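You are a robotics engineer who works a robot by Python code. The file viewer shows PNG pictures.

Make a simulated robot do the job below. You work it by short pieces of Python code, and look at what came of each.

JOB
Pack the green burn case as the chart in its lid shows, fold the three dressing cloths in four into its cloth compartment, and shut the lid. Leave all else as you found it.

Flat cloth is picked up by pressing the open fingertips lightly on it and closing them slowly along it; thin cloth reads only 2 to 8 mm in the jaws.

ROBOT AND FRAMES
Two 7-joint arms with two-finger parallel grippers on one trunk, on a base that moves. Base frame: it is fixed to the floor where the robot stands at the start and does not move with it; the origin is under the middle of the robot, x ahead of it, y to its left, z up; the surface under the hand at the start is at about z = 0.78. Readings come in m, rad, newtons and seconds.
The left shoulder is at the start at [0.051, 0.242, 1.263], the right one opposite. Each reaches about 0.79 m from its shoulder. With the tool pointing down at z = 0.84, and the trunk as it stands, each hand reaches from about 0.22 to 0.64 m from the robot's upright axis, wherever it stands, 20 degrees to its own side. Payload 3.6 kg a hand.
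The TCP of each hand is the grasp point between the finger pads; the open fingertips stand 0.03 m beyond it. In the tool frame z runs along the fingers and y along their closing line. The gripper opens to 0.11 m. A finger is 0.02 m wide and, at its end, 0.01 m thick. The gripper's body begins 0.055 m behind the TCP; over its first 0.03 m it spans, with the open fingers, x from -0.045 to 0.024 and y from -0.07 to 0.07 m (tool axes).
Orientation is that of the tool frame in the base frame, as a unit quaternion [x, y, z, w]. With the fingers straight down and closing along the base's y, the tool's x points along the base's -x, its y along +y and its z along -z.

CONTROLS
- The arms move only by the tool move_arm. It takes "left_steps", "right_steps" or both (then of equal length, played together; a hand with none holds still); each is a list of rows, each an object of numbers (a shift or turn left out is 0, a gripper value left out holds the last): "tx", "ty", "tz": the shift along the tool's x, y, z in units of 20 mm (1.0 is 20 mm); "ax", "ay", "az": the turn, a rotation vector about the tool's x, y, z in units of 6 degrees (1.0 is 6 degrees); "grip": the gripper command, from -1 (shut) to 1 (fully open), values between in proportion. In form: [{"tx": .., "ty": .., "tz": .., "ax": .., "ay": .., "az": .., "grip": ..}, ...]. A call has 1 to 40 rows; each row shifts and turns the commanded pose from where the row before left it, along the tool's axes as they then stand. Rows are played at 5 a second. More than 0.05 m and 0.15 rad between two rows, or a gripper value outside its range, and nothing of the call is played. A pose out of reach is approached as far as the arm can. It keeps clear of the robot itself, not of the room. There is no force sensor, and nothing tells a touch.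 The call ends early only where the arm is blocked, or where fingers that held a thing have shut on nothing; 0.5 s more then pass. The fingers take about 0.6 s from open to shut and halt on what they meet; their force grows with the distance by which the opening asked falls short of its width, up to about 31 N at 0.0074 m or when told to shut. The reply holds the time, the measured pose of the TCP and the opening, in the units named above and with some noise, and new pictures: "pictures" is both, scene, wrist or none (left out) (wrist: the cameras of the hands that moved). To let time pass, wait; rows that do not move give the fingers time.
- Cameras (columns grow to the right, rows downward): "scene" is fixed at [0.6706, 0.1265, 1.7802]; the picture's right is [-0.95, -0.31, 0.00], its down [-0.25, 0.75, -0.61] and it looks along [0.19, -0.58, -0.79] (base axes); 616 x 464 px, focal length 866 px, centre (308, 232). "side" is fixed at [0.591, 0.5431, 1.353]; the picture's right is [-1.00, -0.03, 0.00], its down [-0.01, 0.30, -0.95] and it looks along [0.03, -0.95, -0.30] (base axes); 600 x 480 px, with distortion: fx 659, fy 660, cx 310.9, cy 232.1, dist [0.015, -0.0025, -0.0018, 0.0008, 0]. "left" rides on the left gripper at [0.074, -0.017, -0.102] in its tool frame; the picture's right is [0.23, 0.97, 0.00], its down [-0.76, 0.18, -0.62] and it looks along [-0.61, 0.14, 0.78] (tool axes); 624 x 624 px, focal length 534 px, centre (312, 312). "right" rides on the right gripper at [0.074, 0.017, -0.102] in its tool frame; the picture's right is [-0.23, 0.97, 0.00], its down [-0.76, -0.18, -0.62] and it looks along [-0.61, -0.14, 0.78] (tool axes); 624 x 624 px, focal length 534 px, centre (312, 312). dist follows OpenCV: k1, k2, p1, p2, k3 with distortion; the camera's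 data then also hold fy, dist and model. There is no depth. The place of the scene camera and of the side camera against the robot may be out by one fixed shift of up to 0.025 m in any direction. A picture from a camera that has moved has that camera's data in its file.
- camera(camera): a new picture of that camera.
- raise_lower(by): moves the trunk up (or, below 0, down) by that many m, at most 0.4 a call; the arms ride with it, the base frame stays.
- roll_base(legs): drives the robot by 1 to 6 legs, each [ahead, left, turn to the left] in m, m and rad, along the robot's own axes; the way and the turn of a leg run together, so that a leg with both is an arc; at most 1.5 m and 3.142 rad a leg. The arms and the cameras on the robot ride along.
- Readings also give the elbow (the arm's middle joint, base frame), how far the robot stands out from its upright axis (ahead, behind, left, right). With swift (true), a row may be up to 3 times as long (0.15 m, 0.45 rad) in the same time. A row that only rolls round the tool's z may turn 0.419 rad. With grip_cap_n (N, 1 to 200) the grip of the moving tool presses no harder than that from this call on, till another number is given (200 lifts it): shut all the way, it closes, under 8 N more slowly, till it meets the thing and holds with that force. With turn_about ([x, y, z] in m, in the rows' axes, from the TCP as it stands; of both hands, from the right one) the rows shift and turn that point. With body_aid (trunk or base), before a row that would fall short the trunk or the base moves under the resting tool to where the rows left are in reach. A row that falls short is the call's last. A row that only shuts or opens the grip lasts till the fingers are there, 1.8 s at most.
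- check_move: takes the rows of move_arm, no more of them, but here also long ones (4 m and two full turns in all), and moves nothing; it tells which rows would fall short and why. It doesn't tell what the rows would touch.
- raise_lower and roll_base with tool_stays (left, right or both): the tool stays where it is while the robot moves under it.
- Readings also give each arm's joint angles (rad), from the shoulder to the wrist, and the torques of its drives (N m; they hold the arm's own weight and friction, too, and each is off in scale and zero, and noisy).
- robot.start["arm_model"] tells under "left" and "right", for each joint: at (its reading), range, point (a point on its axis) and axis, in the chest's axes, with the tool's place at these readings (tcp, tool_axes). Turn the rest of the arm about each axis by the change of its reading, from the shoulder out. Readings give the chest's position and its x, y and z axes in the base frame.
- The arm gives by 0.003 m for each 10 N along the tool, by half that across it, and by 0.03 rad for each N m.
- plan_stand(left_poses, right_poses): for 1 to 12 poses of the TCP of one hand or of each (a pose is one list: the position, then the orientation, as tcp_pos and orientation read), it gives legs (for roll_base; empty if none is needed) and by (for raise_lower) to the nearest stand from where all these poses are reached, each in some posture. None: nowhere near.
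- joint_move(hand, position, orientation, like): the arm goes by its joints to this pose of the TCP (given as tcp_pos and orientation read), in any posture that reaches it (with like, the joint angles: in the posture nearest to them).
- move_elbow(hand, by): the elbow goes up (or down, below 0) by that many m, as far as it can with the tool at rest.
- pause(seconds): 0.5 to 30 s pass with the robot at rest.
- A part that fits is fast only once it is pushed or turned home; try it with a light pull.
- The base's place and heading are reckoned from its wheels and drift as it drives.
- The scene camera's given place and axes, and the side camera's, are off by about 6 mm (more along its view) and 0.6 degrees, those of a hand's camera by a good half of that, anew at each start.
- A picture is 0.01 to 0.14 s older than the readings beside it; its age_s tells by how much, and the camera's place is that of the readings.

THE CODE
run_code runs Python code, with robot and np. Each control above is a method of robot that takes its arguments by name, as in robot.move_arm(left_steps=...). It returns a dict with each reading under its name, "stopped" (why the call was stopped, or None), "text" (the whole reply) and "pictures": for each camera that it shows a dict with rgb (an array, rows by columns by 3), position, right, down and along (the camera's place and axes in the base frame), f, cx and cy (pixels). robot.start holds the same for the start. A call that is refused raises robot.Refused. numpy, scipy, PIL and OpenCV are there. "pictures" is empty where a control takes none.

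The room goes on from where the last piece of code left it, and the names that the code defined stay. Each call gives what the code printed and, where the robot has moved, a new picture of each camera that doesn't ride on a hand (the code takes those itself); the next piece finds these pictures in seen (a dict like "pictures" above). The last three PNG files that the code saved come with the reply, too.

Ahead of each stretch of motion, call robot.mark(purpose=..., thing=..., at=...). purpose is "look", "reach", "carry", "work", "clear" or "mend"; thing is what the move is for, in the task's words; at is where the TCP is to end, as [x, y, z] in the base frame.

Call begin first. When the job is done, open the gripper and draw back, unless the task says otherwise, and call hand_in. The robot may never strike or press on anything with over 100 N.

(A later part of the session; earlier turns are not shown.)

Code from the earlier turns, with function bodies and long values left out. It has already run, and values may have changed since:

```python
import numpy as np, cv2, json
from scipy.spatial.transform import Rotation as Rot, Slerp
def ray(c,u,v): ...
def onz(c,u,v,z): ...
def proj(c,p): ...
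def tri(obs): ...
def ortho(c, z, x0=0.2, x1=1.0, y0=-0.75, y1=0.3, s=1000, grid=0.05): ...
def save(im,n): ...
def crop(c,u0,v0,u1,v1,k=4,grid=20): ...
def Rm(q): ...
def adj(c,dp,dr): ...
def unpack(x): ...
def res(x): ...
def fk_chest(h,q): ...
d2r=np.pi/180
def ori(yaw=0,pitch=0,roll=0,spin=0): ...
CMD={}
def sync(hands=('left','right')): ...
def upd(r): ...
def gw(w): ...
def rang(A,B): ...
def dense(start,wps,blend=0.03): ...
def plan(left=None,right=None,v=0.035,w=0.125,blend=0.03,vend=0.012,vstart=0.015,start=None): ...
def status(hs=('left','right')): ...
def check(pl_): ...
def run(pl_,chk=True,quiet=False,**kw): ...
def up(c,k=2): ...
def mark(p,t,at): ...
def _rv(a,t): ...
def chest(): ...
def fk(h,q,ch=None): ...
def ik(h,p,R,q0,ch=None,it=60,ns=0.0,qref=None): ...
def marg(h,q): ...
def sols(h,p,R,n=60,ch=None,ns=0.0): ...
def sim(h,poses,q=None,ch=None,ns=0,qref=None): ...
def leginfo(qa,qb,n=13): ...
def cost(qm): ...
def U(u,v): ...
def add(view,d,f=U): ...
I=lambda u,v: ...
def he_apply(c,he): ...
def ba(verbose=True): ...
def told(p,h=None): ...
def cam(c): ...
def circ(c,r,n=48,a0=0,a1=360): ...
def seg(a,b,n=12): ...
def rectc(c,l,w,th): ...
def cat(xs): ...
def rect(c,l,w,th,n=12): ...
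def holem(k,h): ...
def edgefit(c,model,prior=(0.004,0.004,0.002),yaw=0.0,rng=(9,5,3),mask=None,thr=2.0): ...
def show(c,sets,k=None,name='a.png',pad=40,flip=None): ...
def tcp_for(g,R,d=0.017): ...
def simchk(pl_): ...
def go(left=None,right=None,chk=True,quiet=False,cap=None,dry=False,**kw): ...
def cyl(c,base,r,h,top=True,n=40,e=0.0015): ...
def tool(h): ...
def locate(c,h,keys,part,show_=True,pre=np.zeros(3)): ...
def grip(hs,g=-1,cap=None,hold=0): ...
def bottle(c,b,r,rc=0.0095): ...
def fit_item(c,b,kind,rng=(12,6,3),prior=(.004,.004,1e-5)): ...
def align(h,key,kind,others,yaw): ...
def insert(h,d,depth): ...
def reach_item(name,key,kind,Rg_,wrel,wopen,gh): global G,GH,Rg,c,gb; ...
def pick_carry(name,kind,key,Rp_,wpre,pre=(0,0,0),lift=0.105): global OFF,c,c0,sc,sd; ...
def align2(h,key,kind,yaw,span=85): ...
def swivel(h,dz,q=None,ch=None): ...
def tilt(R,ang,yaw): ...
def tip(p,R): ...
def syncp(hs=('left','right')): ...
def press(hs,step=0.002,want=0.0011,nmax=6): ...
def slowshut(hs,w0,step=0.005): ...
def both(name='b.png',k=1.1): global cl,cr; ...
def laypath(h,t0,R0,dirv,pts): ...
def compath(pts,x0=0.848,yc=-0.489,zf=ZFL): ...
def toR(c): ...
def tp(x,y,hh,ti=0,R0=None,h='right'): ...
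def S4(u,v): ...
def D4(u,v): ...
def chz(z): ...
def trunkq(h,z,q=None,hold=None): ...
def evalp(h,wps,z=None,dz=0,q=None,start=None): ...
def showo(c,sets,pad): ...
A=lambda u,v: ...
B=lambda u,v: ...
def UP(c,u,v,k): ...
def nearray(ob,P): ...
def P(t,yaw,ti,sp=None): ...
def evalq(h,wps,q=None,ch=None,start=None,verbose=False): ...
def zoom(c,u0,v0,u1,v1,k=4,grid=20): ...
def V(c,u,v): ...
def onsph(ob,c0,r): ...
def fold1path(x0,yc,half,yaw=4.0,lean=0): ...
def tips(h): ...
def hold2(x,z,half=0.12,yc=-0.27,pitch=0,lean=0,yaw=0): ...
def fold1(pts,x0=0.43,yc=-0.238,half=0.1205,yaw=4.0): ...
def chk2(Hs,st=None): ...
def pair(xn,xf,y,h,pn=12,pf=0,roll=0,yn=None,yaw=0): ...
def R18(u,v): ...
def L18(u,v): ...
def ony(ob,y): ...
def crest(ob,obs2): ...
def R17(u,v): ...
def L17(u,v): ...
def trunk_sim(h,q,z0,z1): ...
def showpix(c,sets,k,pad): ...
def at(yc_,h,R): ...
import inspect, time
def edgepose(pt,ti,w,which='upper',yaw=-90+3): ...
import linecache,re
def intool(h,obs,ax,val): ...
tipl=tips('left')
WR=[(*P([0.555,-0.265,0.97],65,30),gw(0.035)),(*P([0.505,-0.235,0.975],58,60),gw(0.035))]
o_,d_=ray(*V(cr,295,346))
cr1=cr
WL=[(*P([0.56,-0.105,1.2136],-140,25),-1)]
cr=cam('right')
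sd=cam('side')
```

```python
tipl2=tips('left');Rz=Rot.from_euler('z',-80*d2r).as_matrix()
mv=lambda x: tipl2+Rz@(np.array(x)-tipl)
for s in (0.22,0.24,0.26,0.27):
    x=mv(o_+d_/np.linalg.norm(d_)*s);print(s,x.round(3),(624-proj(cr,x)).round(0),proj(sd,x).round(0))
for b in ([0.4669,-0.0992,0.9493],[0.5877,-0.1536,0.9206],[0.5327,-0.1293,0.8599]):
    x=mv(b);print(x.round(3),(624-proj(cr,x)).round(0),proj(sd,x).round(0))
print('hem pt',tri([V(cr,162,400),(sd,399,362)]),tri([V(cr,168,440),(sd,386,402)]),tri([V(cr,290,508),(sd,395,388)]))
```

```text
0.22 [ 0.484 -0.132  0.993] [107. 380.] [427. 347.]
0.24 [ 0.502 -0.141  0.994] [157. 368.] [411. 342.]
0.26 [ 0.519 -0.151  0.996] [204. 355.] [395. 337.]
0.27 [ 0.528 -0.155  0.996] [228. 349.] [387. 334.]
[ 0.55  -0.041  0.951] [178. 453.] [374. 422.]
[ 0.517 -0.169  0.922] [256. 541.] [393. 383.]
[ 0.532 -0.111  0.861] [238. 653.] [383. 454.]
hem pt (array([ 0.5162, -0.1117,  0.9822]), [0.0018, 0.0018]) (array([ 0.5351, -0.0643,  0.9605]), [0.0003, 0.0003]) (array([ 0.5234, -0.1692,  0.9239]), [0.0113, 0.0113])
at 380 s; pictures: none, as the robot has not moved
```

```python
cr2=cr
WR=[(*P([0.505,-0.20,1.012],76,62),gw(0.03))]
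evalq('right',WR+[P([0.52,-0.13,0.995],80,62)])
mark('reach','corner of the green dressing cloth',P([0.52,-0.13,0.995],80,62)[0])
go(right=WR,v=0.025)
cr=cam('right');sd=cam('side');save(zoom(cr,100,150,524,624,2.5,20),'b14.png');save(crop(sd,320,240,470,460,k=4),'a14.png')
```

```text
right err 0.0 elbow min [ 0.161 -0.519  1.039] end [ 0.243 -0.467  1.039] wrist ymin -0.396 marg [1.24 0.83 2.05 0.47 1.07 1.56 2.48] q [ 0.39  0.43 -0.52  1.81  1.71 -1.3  -0.52]
 sim right n 3 err 0.0 elbow ymin -0.52 zmin 1.042 wrist ymin -0.396 margin [1.25 0.99 2.18 0.47 1.06 1.58 2.49] q [ 0.27  0.61 -0.38  1.96  1.81 -1.28 -0.51]
right tcp [0.4982, -0.2249, 1.0275] err [-0.4  0.8  1.4] rot 0.6 w 0.0296 elbow [0.2071, -0.5159, 1.0511] q [0.269, 0.595, -0.368, 1.969, 1.792, -1.302, -0.476]
t 381.0 chest [0.1072, -0.1083, 1.3052] [0.998, -0.0018, -0.0626] base [0.0853, -0.108, -0.004] out [0.6, 0.33, 0.34, 0.48]
at 381 s; pictures: scene, side, b14.png, a14.png
```

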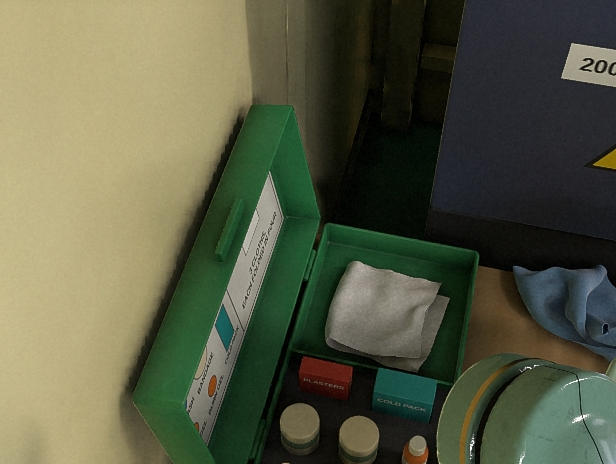

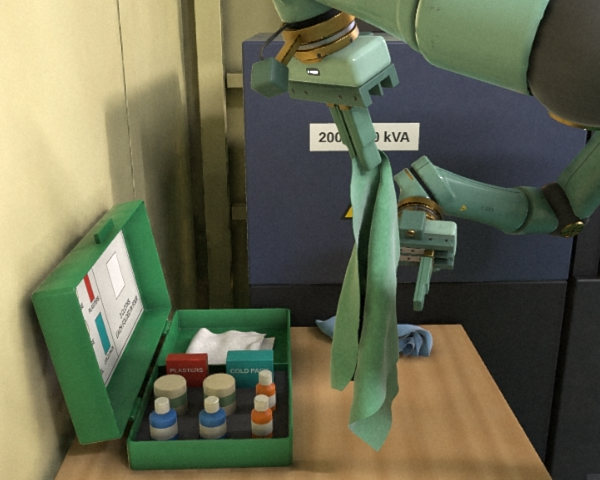

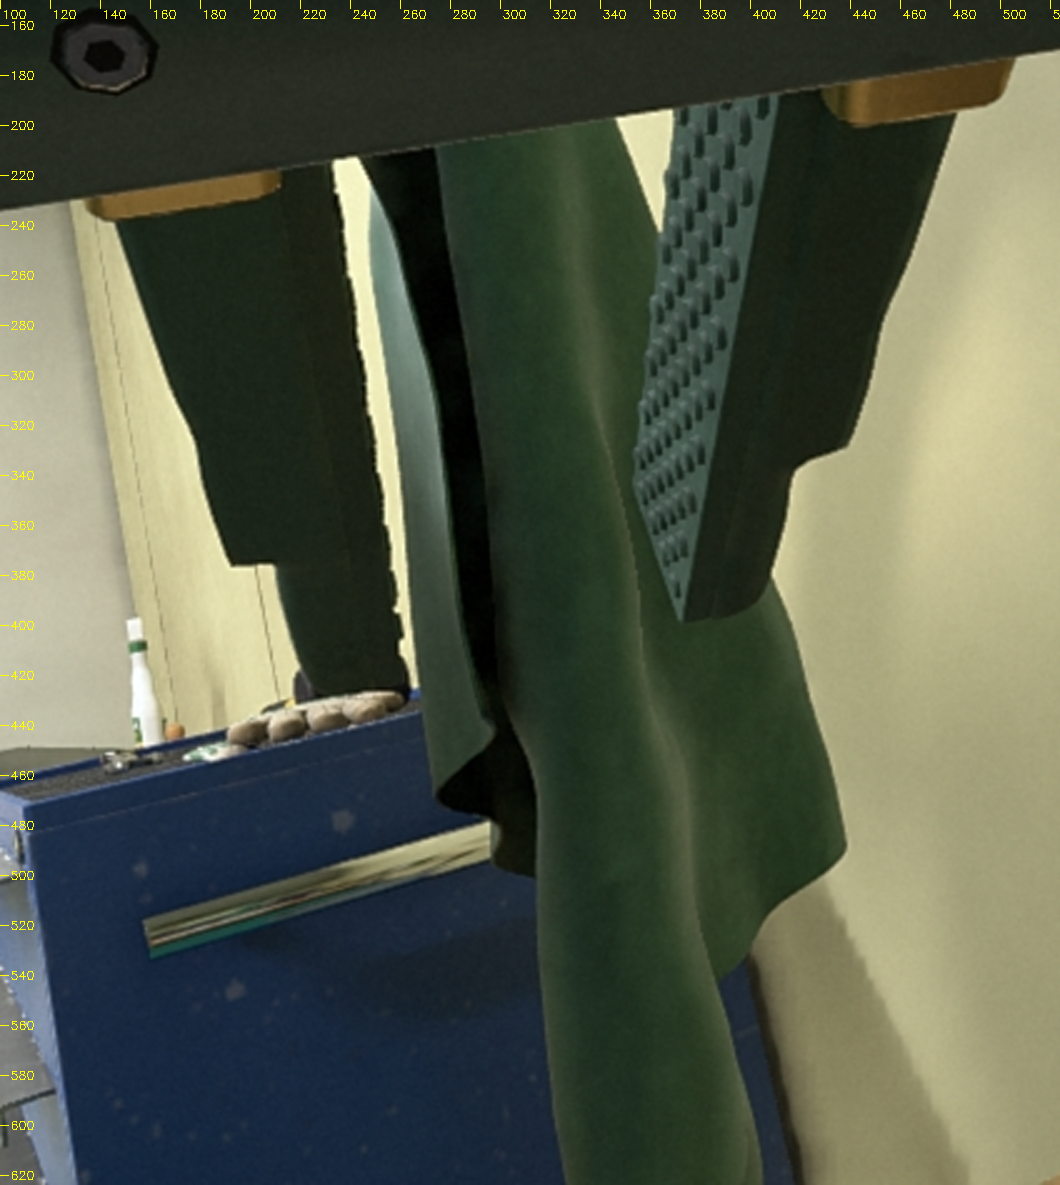

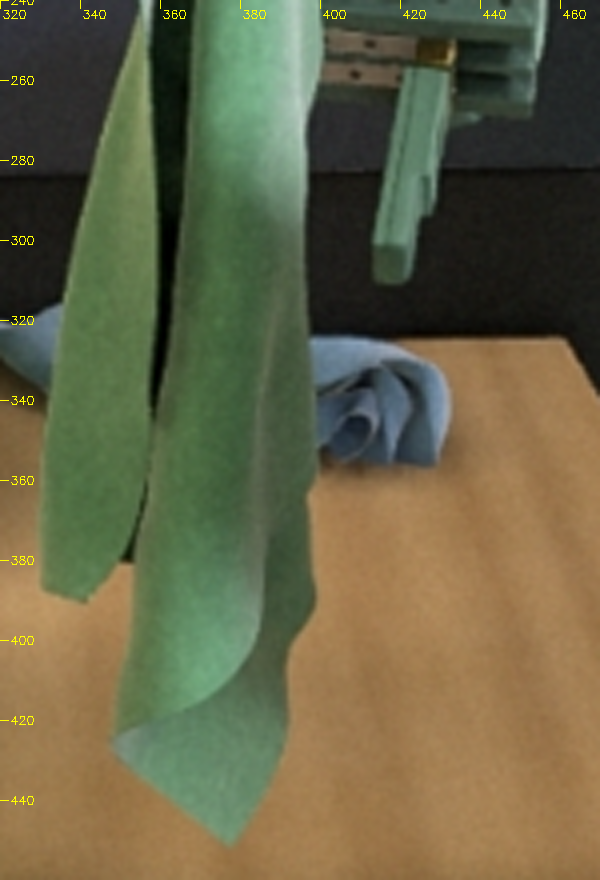

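```python
cr3=cam('right')
c1m=dict(cr1);c1m['position']=mv(cr1['position'])
for k in ('right','down','along'): c1m[k]=Rz@np.array(cr1[k])
save(np.clip(zoom(cr3,240,340,380,520,7,20).astype(float)*2.5,0,255).astype(np.uint8),'b15.png')
print('corner',tri([V(c1m,295,346),V(cr3,298,443)]))
print('hem',tri([V(cr2,162,400),V(cr3,275,468)]), tri([V(c1m,201,401),V(cr3,275,468)]))
print('mid layer bend', tri([V(c1m,293,348),V(cr3,325,440)]),tri([V(c1m,293,348),V(cr3,345,440)]), tri([V(cr2,243,370),V(cr3,345,440)]))
for s in (0.18,0.2,0.22,0.24):
    o2,d2=ray(*V(cr3,298,443));x=o2+d2/np.linalg.norm(d2)*s;print(x.round(3),(624-proj(cr2,x)).round(0),(624-proj(c1m,x)).round(0))
```

```text
corner (array([ 0.5156, -0.149 ,  0.9943]), [0.001, 0.001])
hem (array([ 0.5187, -0.1018,  0.9817]), [0.0002, 0.0002]) (array([ 0.519 , -0.1001,  0.9799]), [0.0017, 0.0017])
mid layer bend (array([ 0.5249, -0.1527,  0.9938]), [0.0014, 0.0014]) (array([ 0.5312, -0.1561,  0.9933]), [0.0024, 0.0024]) (array([ 0.5361, -0.1488,  0.9886]), [0.0022, 0.0022])
[ 0.508 -0.171  0.995] [204. 352.] [341. 338.]
[ 0.515 -0.152  0.994] [197. 361.] [302. 348.]
[ 0.521 -0.133  0.992] [191. 368.] [261. 359.]
[ 0.527 -0.114  0.991] [186. 375.] [219. 370.]
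at 381 s; pictures: b15.png
```

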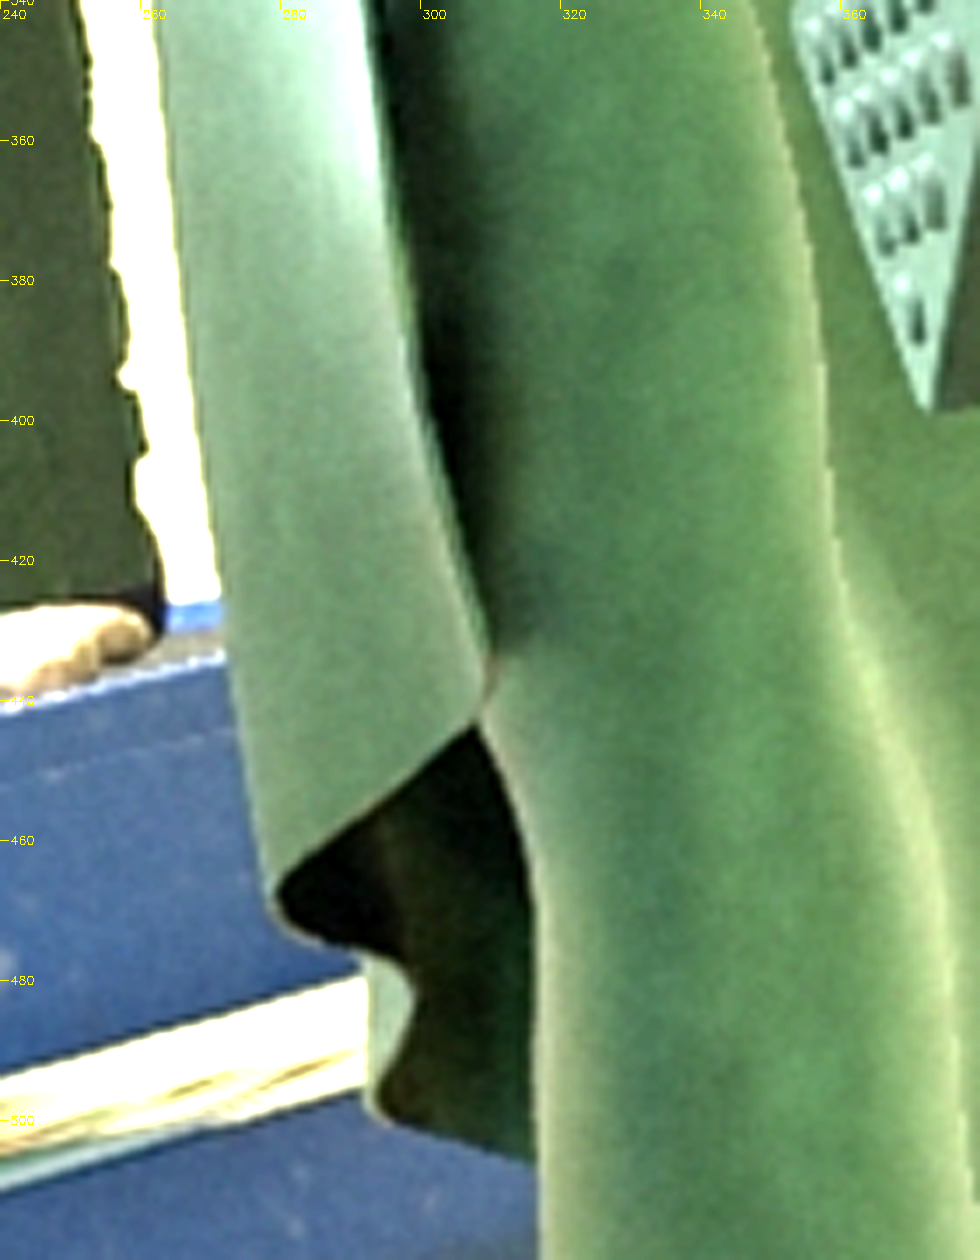

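```python
ims=[]
for i in range(3):
    c=cam('right');ims.append(np.clip(zoom(c,210,190,380,520,3,20).astype(float)*2.5,0,255).astype(np.uint8));time.sleep(0.4)
cr3=c
save(np.hstack(ims),'b16.png')
cl=cam('left');save(up(cl,1.4),'a16.png')
```

```text
at 381 s; pictures: b16.png, a16.png
```

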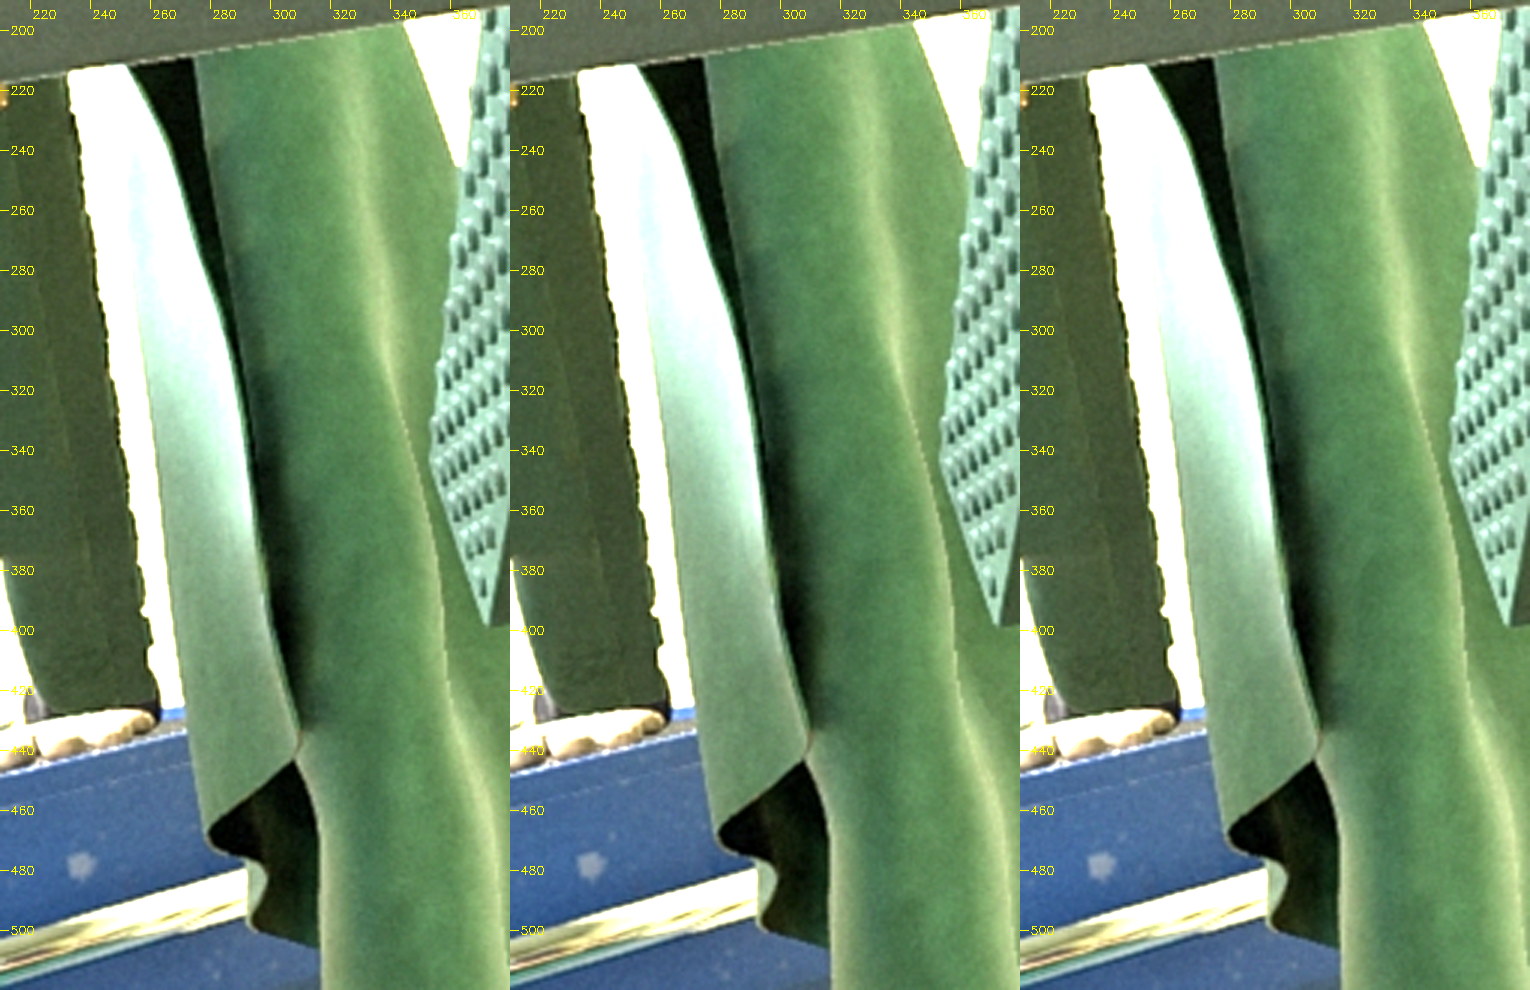

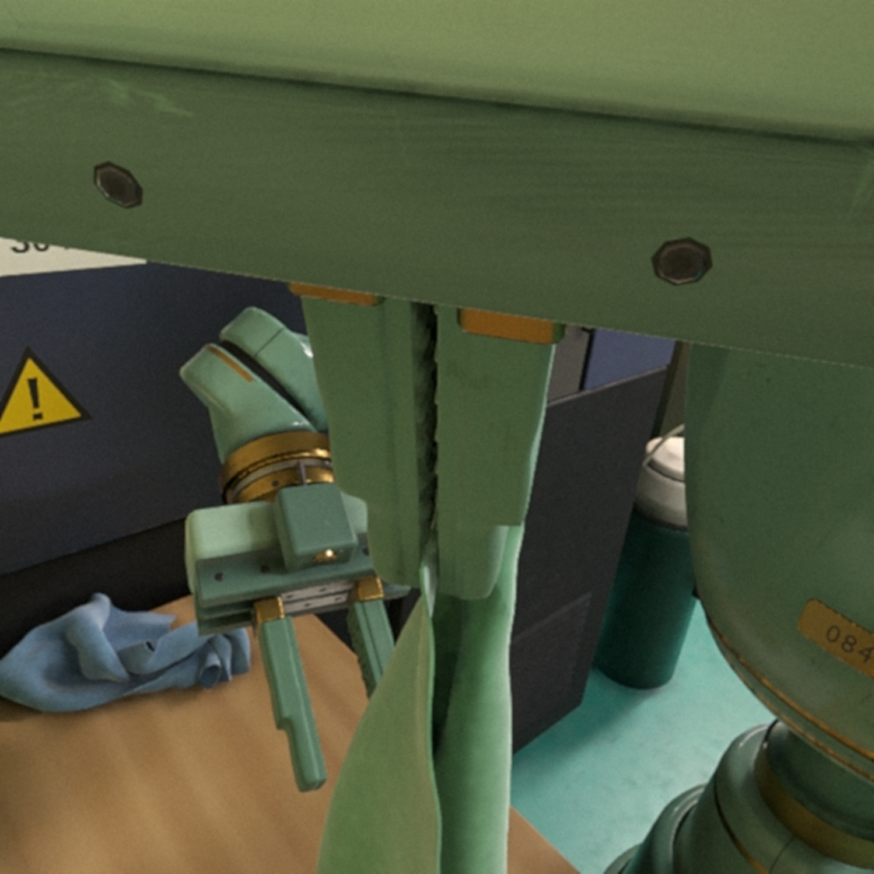

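```python
hem1=np.array([(243,213),(262,255),(280,300),(295,346)],float)
def online(ob,c2_,poly):
    o2,d2=ray(*ob);d2=d2/np.linalg.norm(d2);best=None
    for s in np.arange(0.12,0.35,0.0005):
        x=o2+d2*s;u,v=624-proj(c2_,x)
        f=np.polyfit(poly[:,1],poly[:,0],1);e=abs(np.polyval(f,v)-u)
        if best is None or e<best[0]: best=(e,x,u,v)
    return best[1].round(4),round(best[2]),round(best[3])
for u,v in ((251,212),(266,240),(285,300),(296,370),(309,438)):
    print((u,v),online(V(cr3,u,v),c1m,hem1))
print('mid',ony(*V(cr3,275,210),-0.135), ony(*V(cr3,279,240),-0.135))
print(tips('right'),tool('right')[1].round(2))
```

```text
(251, 212) (array([ 0.5209, -0.1326,  1.0914]), 224, 162)
(266, 240) (array([ 0.5235, -0.137 ,  1.0767]), 236, 192)
(285, 300) (array([ 0.5241, -0.1431,  1.0487]), 257, 245)
(296, 370) (array([ 0.5211, -0.1476,  1.02  ]), 278, 299)
(309, 438) (array([ 0.5193, -0.1517,  0.9944]), 297, 348)
Traceback (most recent call last):
  File "code188", line 11, in <module>
    print('mid',ony(*V(cr3,275,210),-0.135), ony(*V(cr3,279,240),-0.135))
                ~~~^^^^^^^^^^^^^^^^^^^^^^^^
TypeError: ony() takes 2 positional arguments but 4 were given
at 381 s; pictures: none, as the robot has not moved
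```

```python
R=P([0,0,0],78,62)[1];w=0.026
padpt=np.array([0.5265,-0.131,1.10])
mid=padpt+R[:,1]*w/2
pre=mid-0.022*R[:,2]
evalq('right',[(tip(pre,R),R)])
go(right=[(tip(pre,R),R,gw(w))],v=0.03)
cr4=cam('right');save(np.clip(zoom(cr4,180,190,460,624,2.6,20).astype(float)*1.8,0,255).astype(np.uint8),'b17.png')
```

```text
right err 0.0 elbow min [ 0.214 -0.515  1.053] end [ 0.276 -0.504  1.076] wrist ymin -0.382 marg [1.45 0.96 2.07 0.44 1.07 1.47 2.55] q [ 0.55  0.56 -0.49  2.08  1.78 -1.4  -0.11]
 sim right n 5 err 0.0 elbow ymin -0.515 zmin 1.053 wrist ymin -0.381 margin [1.45 0.96 2.07 0.44 1.07 1.47 2.56] q [ 0.55  0.56 -0.49  2.08  1.78 -1.4  -0.11]
right tcp [0.5049, -0.1723, 1.1256] err [0.7 0.9 1.2] rot 0.5 w 0.0266 elbow [0.279, -0.504, 1.078] q [0.562, 0.559, -0.497, 2.08, 1.775, -1.4, -0.094]
t 382.8 chest [0.1075, -0.1081, 1.3052] [0.998, -0.0018, -0.0628] base [0.0853, -0.108, -0.004] out [0.6, 0.33, 0.34, 0.47]
at 383 s; pictures: scene, side, b17.png
```

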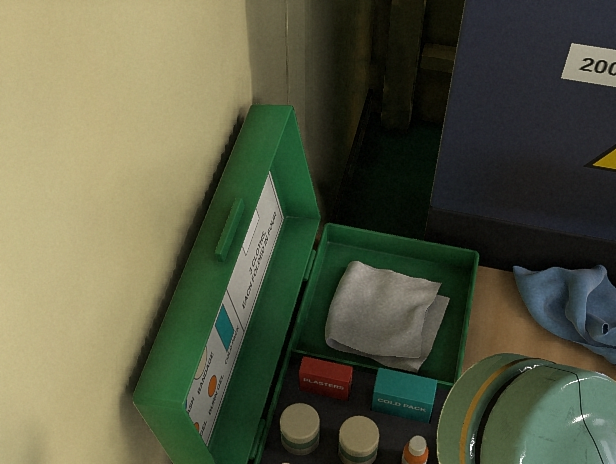

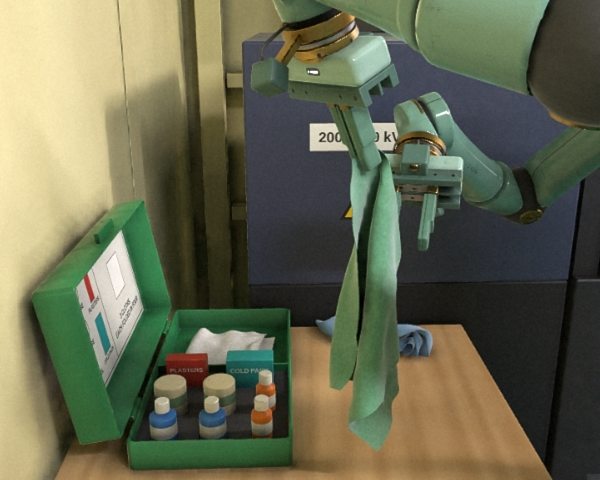

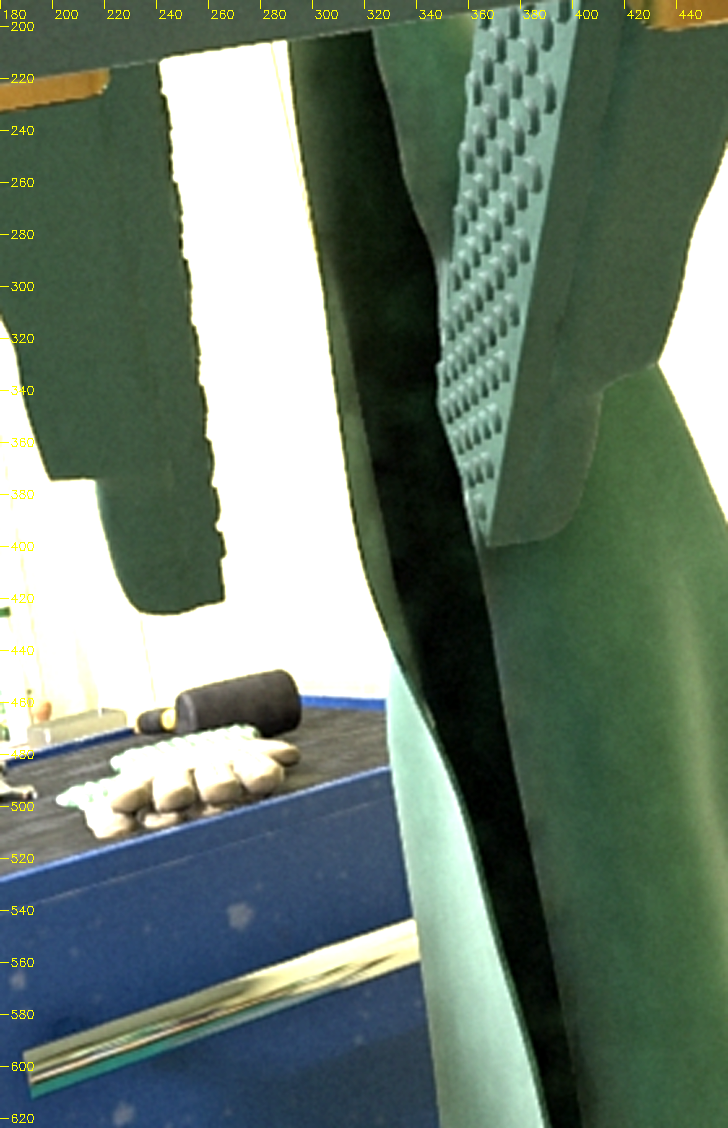

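```python
print(tri([V(cr3,251,212),V(cr4,331,440)]),tri([V(cr3,266,240),V(cr4,349,478)]),tri([V(cr3,275,210),V(cr4,370,432)]))
p,R=tool('right');sets=[]
for adv in (0.022,0.042):
    for s in (-1,1):
        sets.append(np.array([p+R@np.array([x,s*w/2,0.03+adv]) for x in np.arange(-0.01,0.011,0.002)]))
        print(adv,s,(624-proj(cr4,sets[-1][[0,-1]])).round(0))
```

```text
(array([ 0.5205, -0.1308,  1.0919]), [0.0009, 0.0009]) (array([ 0.5249, -0.129 ,  1.0792]), [0.0013, 0.0013]) (array([ 0.532 , -0.1327,  1.0916]), [0.0002, 0.0002])
0.022 -1 [[338. 380.]
 [355. 435.]]
0.022 1 [[260. 396.]
 [272. 453.]]
0.042 -1 [[336. 410.]
 [351. 462.]]
0.042 1 [[265. 425.]
 [275. 479.]]
at 383 s; pictures: none, as the robot has not moved
```

```python
R=CMD['right'][1];t0=tips('right')
t1=t0+0.044*R[:,2]
Cg=np.array([0.519,-0.150,0.9945])
tf=Cg+0.021*R[:,2]-0.011*R[:,0]+0.006*R[:,1]
print(t1.round(4),tf.round(4))
t2=tf+(t1-tf)*0.15
go(right=[(tip(t1,R),R,gw(w)),(tip(t2,R),R,gw(w))],v=0.018,blend=0.012)
cr5=cam('right');save(np.clip(zoom(cr5,180,190,460,624,2.6,20).astype(float)*1.8,0,255).astype(np.uint8),'b18.png')
```

```text
[ 0.5185 -0.1085  1.0907] [ 0.5181 -0.1256  0.9944]
 sim right n 8 err 0.0 elbow ymin -0.494 zmin 1.038 wrist ymin -0.325 margin [1.54 0.83 2.01 0.45 1.12 1.47 2.58] q [ 0.39  0.43 -0.52  1.88  1.64 -1.28 -0.42]
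right tcp [0.5129, -0.1481, 1.0237] err [0.3 0.8 0.8] rot 0.4 w 0.0266 elbow [0.2448, -0.468, 1.0401] q [0.396, 0.433, -0.536, 1.88, 1.637, -1.276, -0.412]
t 385.1 chest [0.1074, -0.1084, 1.3061] [0.9981, -0.0018, -0.0624] base [0.0853, -0.108, -0.004] out [0.6, 0.33, 0.34, 0.43]
at 385 s; pictures: scene, side, b18.png
```

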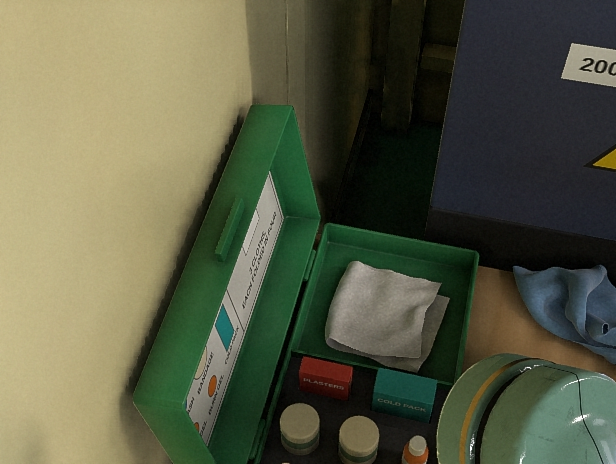

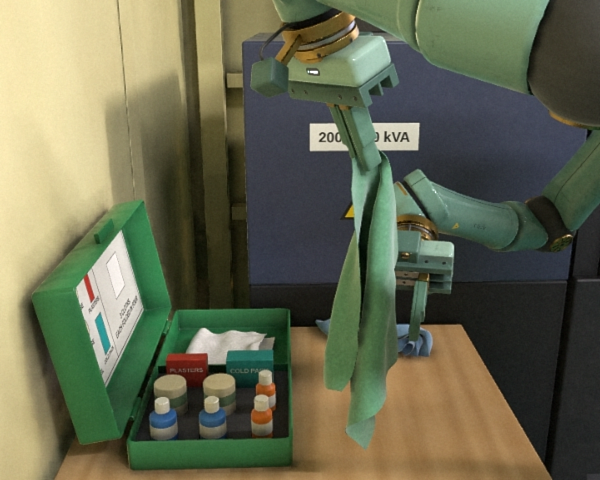

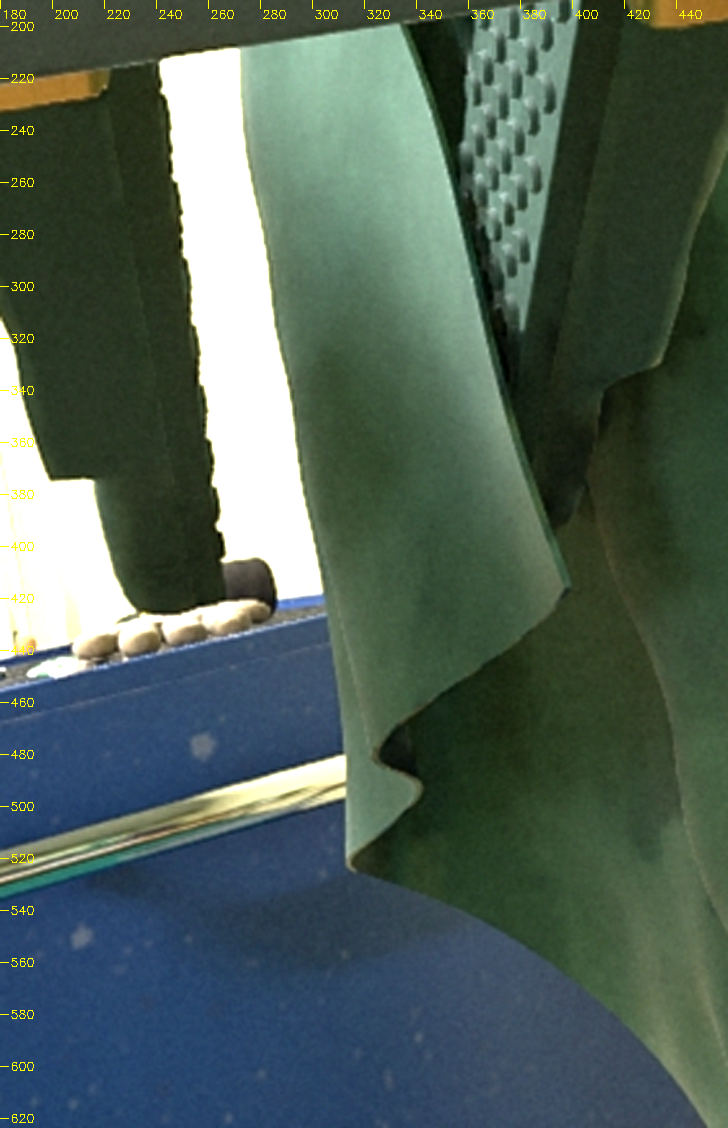

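```python
p,R=tool('right')
for y in (-0.012,-0.0135,-0.015,-0.017): print(y,intool('right',V(cr5,399,416),1,y))
for z in (0.0,0.005,0.01,0.02,0.03): print(z,(624-proj(cr5,p+R@np.array([0.01,-0.0133,z]))).round(0),(624-proj(cr5,p+R@np.array([-0.01,-0.0133,z]))).round(0))
print(R.T@(Cg-p),(624-proj(cr5,Cg)).round(0))
```

```text
-0.012 (array([ 0.032, -0.012, -0.002]), array([ 0.521 , -0.1671,  0.9964]))
-0.0135 (array([ 0.0296, -0.0135,  0.0031]), array([ 0.5236, -0.162 ,  0.9961]))
-0.015 (array([ 0.0272, -0.015 ,  0.0081]), array([ 0.5262, -0.1568,  0.9958]))
-0.017 (array([ 0.0241, -0.017 ,  0.0148]), array([ 0.5297, -0.15  ,  0.9954]))
0.0 [372. 335.] [349. 273.]
0.005 [370. 348.] [348. 286.]
0.01 [368. 359.] [347. 299.]
0.02 [365. 381.] [345. 321.]
0.03 [362. 400.] [343. 342.]
[ 0.026  -0.0065  0.0133] [359. 429.]
at 385 s; pictures: none, as the robot has not moved
```

```python
p,R,g=CMD['right']
go(right=[(p+0.0155*R[:,0]-0.001*R[:,2]-0.003*R[:,1],R,g)],v=0.018,quiet=True)
a=np.clip(zoom(cam('right'),180,190,460,624,2.2,20).astype(float)*1.8,0,255).astype(np.uint8)
grip('right',-1)
cr=cam('right');save(np.hstack([a,np.clip(zoom(cr,180,190,460,624,2.2,20).astype(float)*1.8,0,255).astype(np.uint8)]),'b19.png')
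```

```text
sim right n 2 err 0.0002 elbow ymin -0.47 zmin 1.038 wrist ymin -0.322 margin [1.52 0.84 2.04 0.65 1.2  1.59 2.51] q [ 0.37  0.44 -0.52  1.84  1.66 -1.26 -0.49]
grip [0.0019] t 388.2 None
at 389 s; pictures: scene, side, b19.png
```

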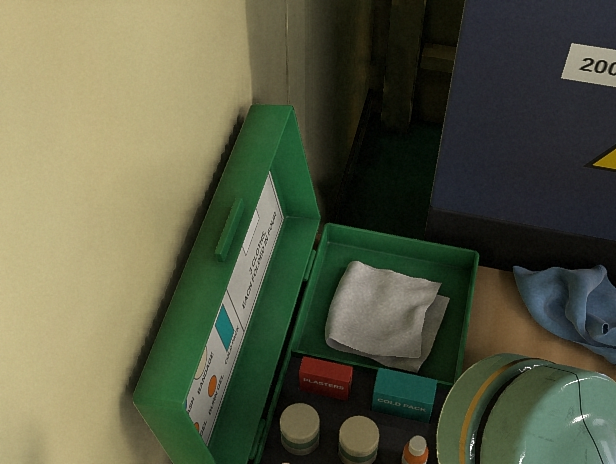

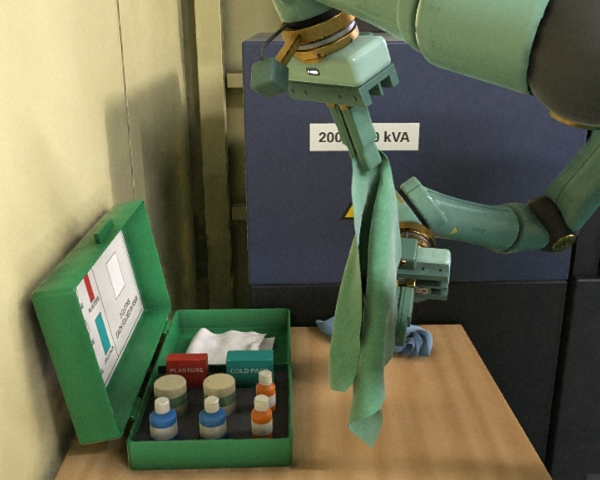

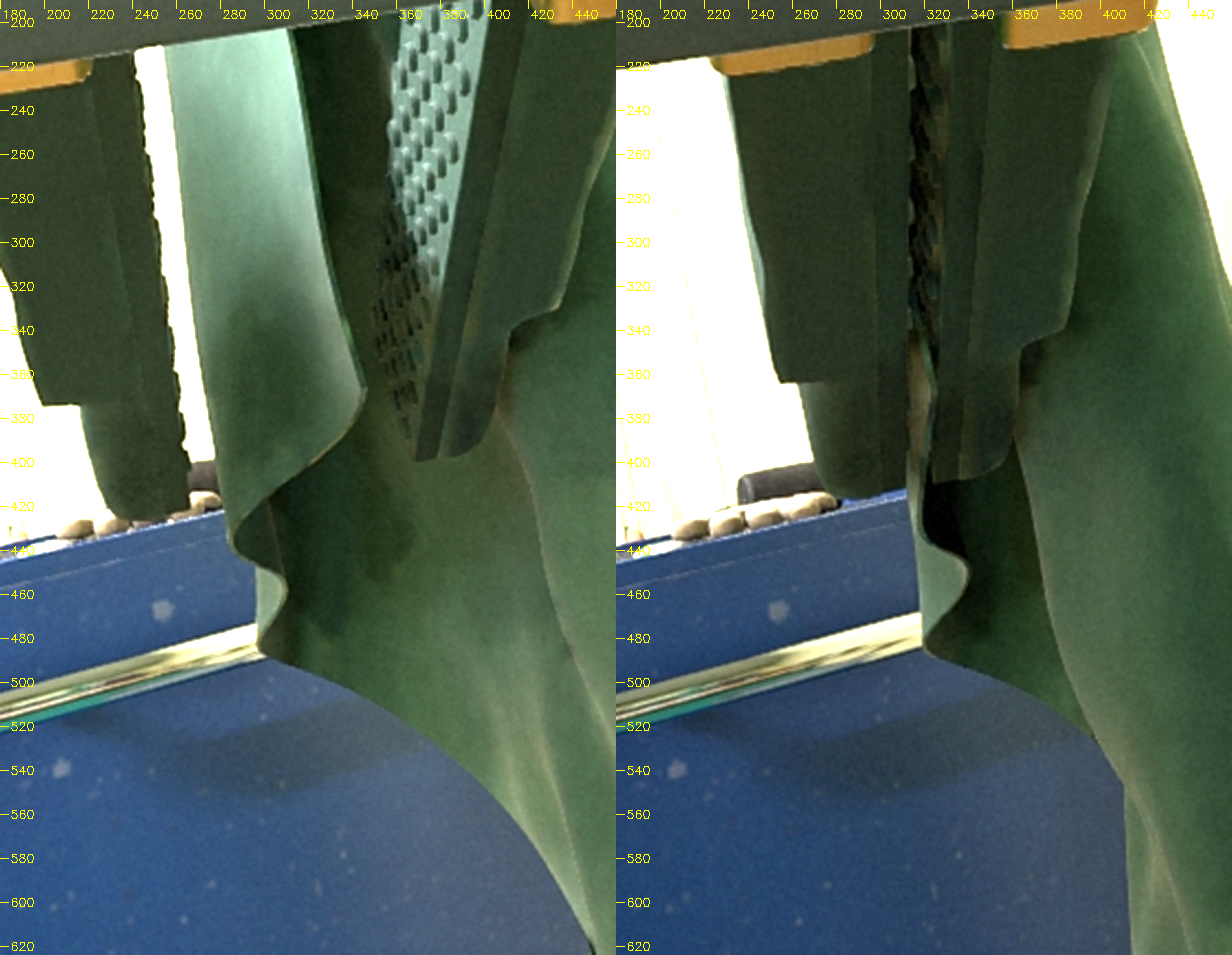

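```python
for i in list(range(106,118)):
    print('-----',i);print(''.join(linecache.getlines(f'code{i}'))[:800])
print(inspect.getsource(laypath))
for yc in (-0.17,-0.2):
    H=hold2(0.50,1.09,0.108,yc,pitch=-3,lean=(25,4),yaw=4)
    evalq('left',[H['left']]);evalq('right',[H['right']])
```

```text
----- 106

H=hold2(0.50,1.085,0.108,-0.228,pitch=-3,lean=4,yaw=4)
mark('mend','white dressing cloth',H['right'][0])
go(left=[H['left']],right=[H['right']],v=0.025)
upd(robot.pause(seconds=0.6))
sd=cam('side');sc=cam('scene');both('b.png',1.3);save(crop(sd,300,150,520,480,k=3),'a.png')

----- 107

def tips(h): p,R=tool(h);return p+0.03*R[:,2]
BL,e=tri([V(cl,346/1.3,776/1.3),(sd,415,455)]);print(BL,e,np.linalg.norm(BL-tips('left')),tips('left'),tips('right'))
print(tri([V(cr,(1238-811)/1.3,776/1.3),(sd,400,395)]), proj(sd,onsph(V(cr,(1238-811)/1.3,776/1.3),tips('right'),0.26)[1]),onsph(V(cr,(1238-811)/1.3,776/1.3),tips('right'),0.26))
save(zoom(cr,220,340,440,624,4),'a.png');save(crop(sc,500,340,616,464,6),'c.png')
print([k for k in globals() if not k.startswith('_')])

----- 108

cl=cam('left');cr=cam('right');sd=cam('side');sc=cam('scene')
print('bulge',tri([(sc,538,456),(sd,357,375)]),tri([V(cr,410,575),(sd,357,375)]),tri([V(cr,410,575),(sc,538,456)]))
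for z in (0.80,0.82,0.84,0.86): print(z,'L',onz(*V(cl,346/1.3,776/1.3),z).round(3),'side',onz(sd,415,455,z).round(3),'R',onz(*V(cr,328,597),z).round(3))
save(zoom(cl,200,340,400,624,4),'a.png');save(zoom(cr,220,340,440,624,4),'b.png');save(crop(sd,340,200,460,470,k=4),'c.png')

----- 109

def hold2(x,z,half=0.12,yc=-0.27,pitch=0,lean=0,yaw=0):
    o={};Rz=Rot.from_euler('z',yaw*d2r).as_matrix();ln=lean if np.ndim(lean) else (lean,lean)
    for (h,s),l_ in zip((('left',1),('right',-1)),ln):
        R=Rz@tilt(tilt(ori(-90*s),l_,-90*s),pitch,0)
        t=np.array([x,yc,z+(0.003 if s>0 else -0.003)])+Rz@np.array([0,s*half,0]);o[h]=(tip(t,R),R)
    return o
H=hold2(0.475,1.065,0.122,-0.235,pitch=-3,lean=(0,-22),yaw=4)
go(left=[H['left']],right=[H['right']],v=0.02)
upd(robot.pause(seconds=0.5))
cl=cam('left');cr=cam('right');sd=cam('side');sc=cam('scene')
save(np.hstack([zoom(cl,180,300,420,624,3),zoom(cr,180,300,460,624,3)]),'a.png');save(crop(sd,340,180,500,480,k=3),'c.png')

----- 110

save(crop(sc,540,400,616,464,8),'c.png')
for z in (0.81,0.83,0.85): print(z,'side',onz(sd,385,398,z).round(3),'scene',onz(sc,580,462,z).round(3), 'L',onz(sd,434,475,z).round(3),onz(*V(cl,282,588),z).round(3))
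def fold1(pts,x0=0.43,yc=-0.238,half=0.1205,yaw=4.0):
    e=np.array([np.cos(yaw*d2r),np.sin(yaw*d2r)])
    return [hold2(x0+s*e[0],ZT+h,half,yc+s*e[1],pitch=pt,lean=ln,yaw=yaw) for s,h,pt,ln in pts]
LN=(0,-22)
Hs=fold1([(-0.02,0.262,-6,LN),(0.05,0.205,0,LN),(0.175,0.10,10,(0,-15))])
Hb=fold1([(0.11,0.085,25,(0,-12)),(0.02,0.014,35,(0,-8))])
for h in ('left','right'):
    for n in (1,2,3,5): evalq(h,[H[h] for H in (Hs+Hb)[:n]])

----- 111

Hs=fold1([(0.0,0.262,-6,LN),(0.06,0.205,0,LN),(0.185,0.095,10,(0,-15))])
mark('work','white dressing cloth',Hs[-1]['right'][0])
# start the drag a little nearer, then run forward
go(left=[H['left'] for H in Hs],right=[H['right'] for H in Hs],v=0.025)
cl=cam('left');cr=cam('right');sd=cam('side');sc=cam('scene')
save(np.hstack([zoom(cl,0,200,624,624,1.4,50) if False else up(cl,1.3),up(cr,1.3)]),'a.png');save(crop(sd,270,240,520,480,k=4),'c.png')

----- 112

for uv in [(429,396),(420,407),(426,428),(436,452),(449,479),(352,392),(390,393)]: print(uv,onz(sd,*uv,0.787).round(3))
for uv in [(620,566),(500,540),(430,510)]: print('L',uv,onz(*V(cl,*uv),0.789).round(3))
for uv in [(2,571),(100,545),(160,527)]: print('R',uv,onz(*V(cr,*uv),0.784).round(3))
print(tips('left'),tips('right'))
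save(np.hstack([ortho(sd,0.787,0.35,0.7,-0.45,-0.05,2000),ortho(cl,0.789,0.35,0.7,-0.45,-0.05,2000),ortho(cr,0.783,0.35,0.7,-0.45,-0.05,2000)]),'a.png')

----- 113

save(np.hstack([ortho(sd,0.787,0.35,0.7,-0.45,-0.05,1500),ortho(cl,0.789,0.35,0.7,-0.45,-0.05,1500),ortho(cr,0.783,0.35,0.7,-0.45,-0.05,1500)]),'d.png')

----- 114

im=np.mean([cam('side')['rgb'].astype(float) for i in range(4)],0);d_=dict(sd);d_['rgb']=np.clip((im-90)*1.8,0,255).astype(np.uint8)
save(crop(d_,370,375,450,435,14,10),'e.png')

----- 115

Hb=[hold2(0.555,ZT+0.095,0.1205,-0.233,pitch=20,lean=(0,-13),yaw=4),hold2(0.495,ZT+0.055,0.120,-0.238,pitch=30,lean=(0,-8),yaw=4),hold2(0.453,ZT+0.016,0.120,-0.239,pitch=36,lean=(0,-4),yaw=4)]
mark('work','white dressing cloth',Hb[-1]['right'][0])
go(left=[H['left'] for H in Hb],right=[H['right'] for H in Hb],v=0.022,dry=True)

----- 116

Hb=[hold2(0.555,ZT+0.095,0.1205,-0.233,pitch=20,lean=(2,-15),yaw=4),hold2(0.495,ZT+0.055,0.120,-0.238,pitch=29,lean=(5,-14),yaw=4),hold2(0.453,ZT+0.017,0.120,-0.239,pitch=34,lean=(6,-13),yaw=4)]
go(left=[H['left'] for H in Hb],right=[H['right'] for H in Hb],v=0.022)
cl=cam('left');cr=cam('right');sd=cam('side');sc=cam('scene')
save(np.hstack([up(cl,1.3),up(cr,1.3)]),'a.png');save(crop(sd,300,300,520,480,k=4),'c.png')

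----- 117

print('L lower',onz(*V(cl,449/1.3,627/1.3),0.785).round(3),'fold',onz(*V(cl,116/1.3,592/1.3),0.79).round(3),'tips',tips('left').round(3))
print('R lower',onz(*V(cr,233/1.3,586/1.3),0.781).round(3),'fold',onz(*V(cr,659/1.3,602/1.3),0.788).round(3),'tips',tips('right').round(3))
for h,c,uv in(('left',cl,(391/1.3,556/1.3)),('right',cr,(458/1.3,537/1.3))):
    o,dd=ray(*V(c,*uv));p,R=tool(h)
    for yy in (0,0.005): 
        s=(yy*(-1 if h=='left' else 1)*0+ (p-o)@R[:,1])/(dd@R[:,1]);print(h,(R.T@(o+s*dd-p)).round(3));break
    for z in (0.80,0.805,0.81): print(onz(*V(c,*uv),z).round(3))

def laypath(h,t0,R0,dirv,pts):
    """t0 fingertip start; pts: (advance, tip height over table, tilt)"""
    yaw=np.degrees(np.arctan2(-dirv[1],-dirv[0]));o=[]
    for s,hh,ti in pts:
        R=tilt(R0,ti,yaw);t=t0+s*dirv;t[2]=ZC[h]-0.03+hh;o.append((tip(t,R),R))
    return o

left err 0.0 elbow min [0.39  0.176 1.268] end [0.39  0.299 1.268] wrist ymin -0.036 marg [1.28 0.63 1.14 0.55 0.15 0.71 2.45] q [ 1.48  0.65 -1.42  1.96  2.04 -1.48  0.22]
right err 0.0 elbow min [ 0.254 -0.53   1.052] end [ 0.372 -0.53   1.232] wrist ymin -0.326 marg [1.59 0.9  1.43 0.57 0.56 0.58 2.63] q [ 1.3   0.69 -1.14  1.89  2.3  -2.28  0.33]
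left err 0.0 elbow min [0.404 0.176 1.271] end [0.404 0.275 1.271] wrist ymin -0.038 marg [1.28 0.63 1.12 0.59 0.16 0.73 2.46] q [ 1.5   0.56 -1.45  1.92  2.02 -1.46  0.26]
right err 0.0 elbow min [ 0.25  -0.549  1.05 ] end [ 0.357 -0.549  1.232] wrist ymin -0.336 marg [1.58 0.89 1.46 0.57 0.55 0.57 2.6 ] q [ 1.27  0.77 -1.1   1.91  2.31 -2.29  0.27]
at 389 s; pictures: none, as the robot has not moved
```

```python
LN=(32,-14)
H=hold2(0.48,1.075,0.112,-0.19,pitch=-3,lean=LN,yaw=4)
evalq('left',[H['left']]);evalq('right',[H['right']])
mark('work','green dressing cloth',H['right'][0])
go(left=[H['left']],right=[H['right']],v=0.025)
upd(robot.pause(seconds=0.5))
sd=cam('side');sc=cam('scene');both('b20.png',1.3);save(crop(sd,340,150,540,480,k=3),'a20.png')
```

```text
left err 0.0 elbow min [0.377 0.176 1.237] end [0.377 0.31  1.237] wrist ymin -0.036 marg [1.28 0.63 1.19 0.46 0.15 0.71 2.44] q [ 1.35  0.69 -1.37  2.05  1.91 -1.35  0.2 ]
right err 0.0 elbow min [ 0.252 -0.524  1.051] end [ 0.388 -0.516  1.262] wrist ymin -0.323 marg [1.52 0.89 1.15 0.53 0.49 0.4  2.41] q [ 1.45  0.65 -1.42  1.96  2.37 -2.46  0.59]
 sim left n 12 err 0.0 elbow ymin 0.174 zmin 1.237 wrist ymin -0.037 margin [1.28 0.62 1.2  0.46 0.14 0.7  2.43] q [ 1.34  0.69 -1.37  2.05  1.91 -1.35  0.2 ]
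 sim right n 12 err 0.0 elbow ymin -0.524 zmin 1.051 wrist ymin -0.323 margin [1.52 0.89 1.15 0.53 0.49 0.4  2.41] q [ 1.45  0.65 -1.42  1.96  2.37 -2.46  0.59]
left tcp [0.4713, -0.0622, 1.1048] err [-1.1  0.1  1.4] rot 0.4 w 0.0019 elbow [0.377, 0.31, 1.2371] q [1.342, 0.693, -1.365, 2.058, 1.911, -1.356, 0.211]
right tcp [0.4886, -0.2934, 1.1023] err [-0.2  1.   1.2] rot 0.5 w 0.0019 elbow [0.3903, -0.5149, 1.266] q [1.468, 0.644, -1.433, 1.955, 2.382, -2.456, 0.597]
t 392.3 chest [0.1071, -0.1083, 1.3064] [0.9981, -0.0017, -0.062] base [0.0853, -0.108, -0.004] out [0.47, 0.33, 0.48, 0.47]
at 394 s; pictures: scene, side, b20.png, a20.png
```

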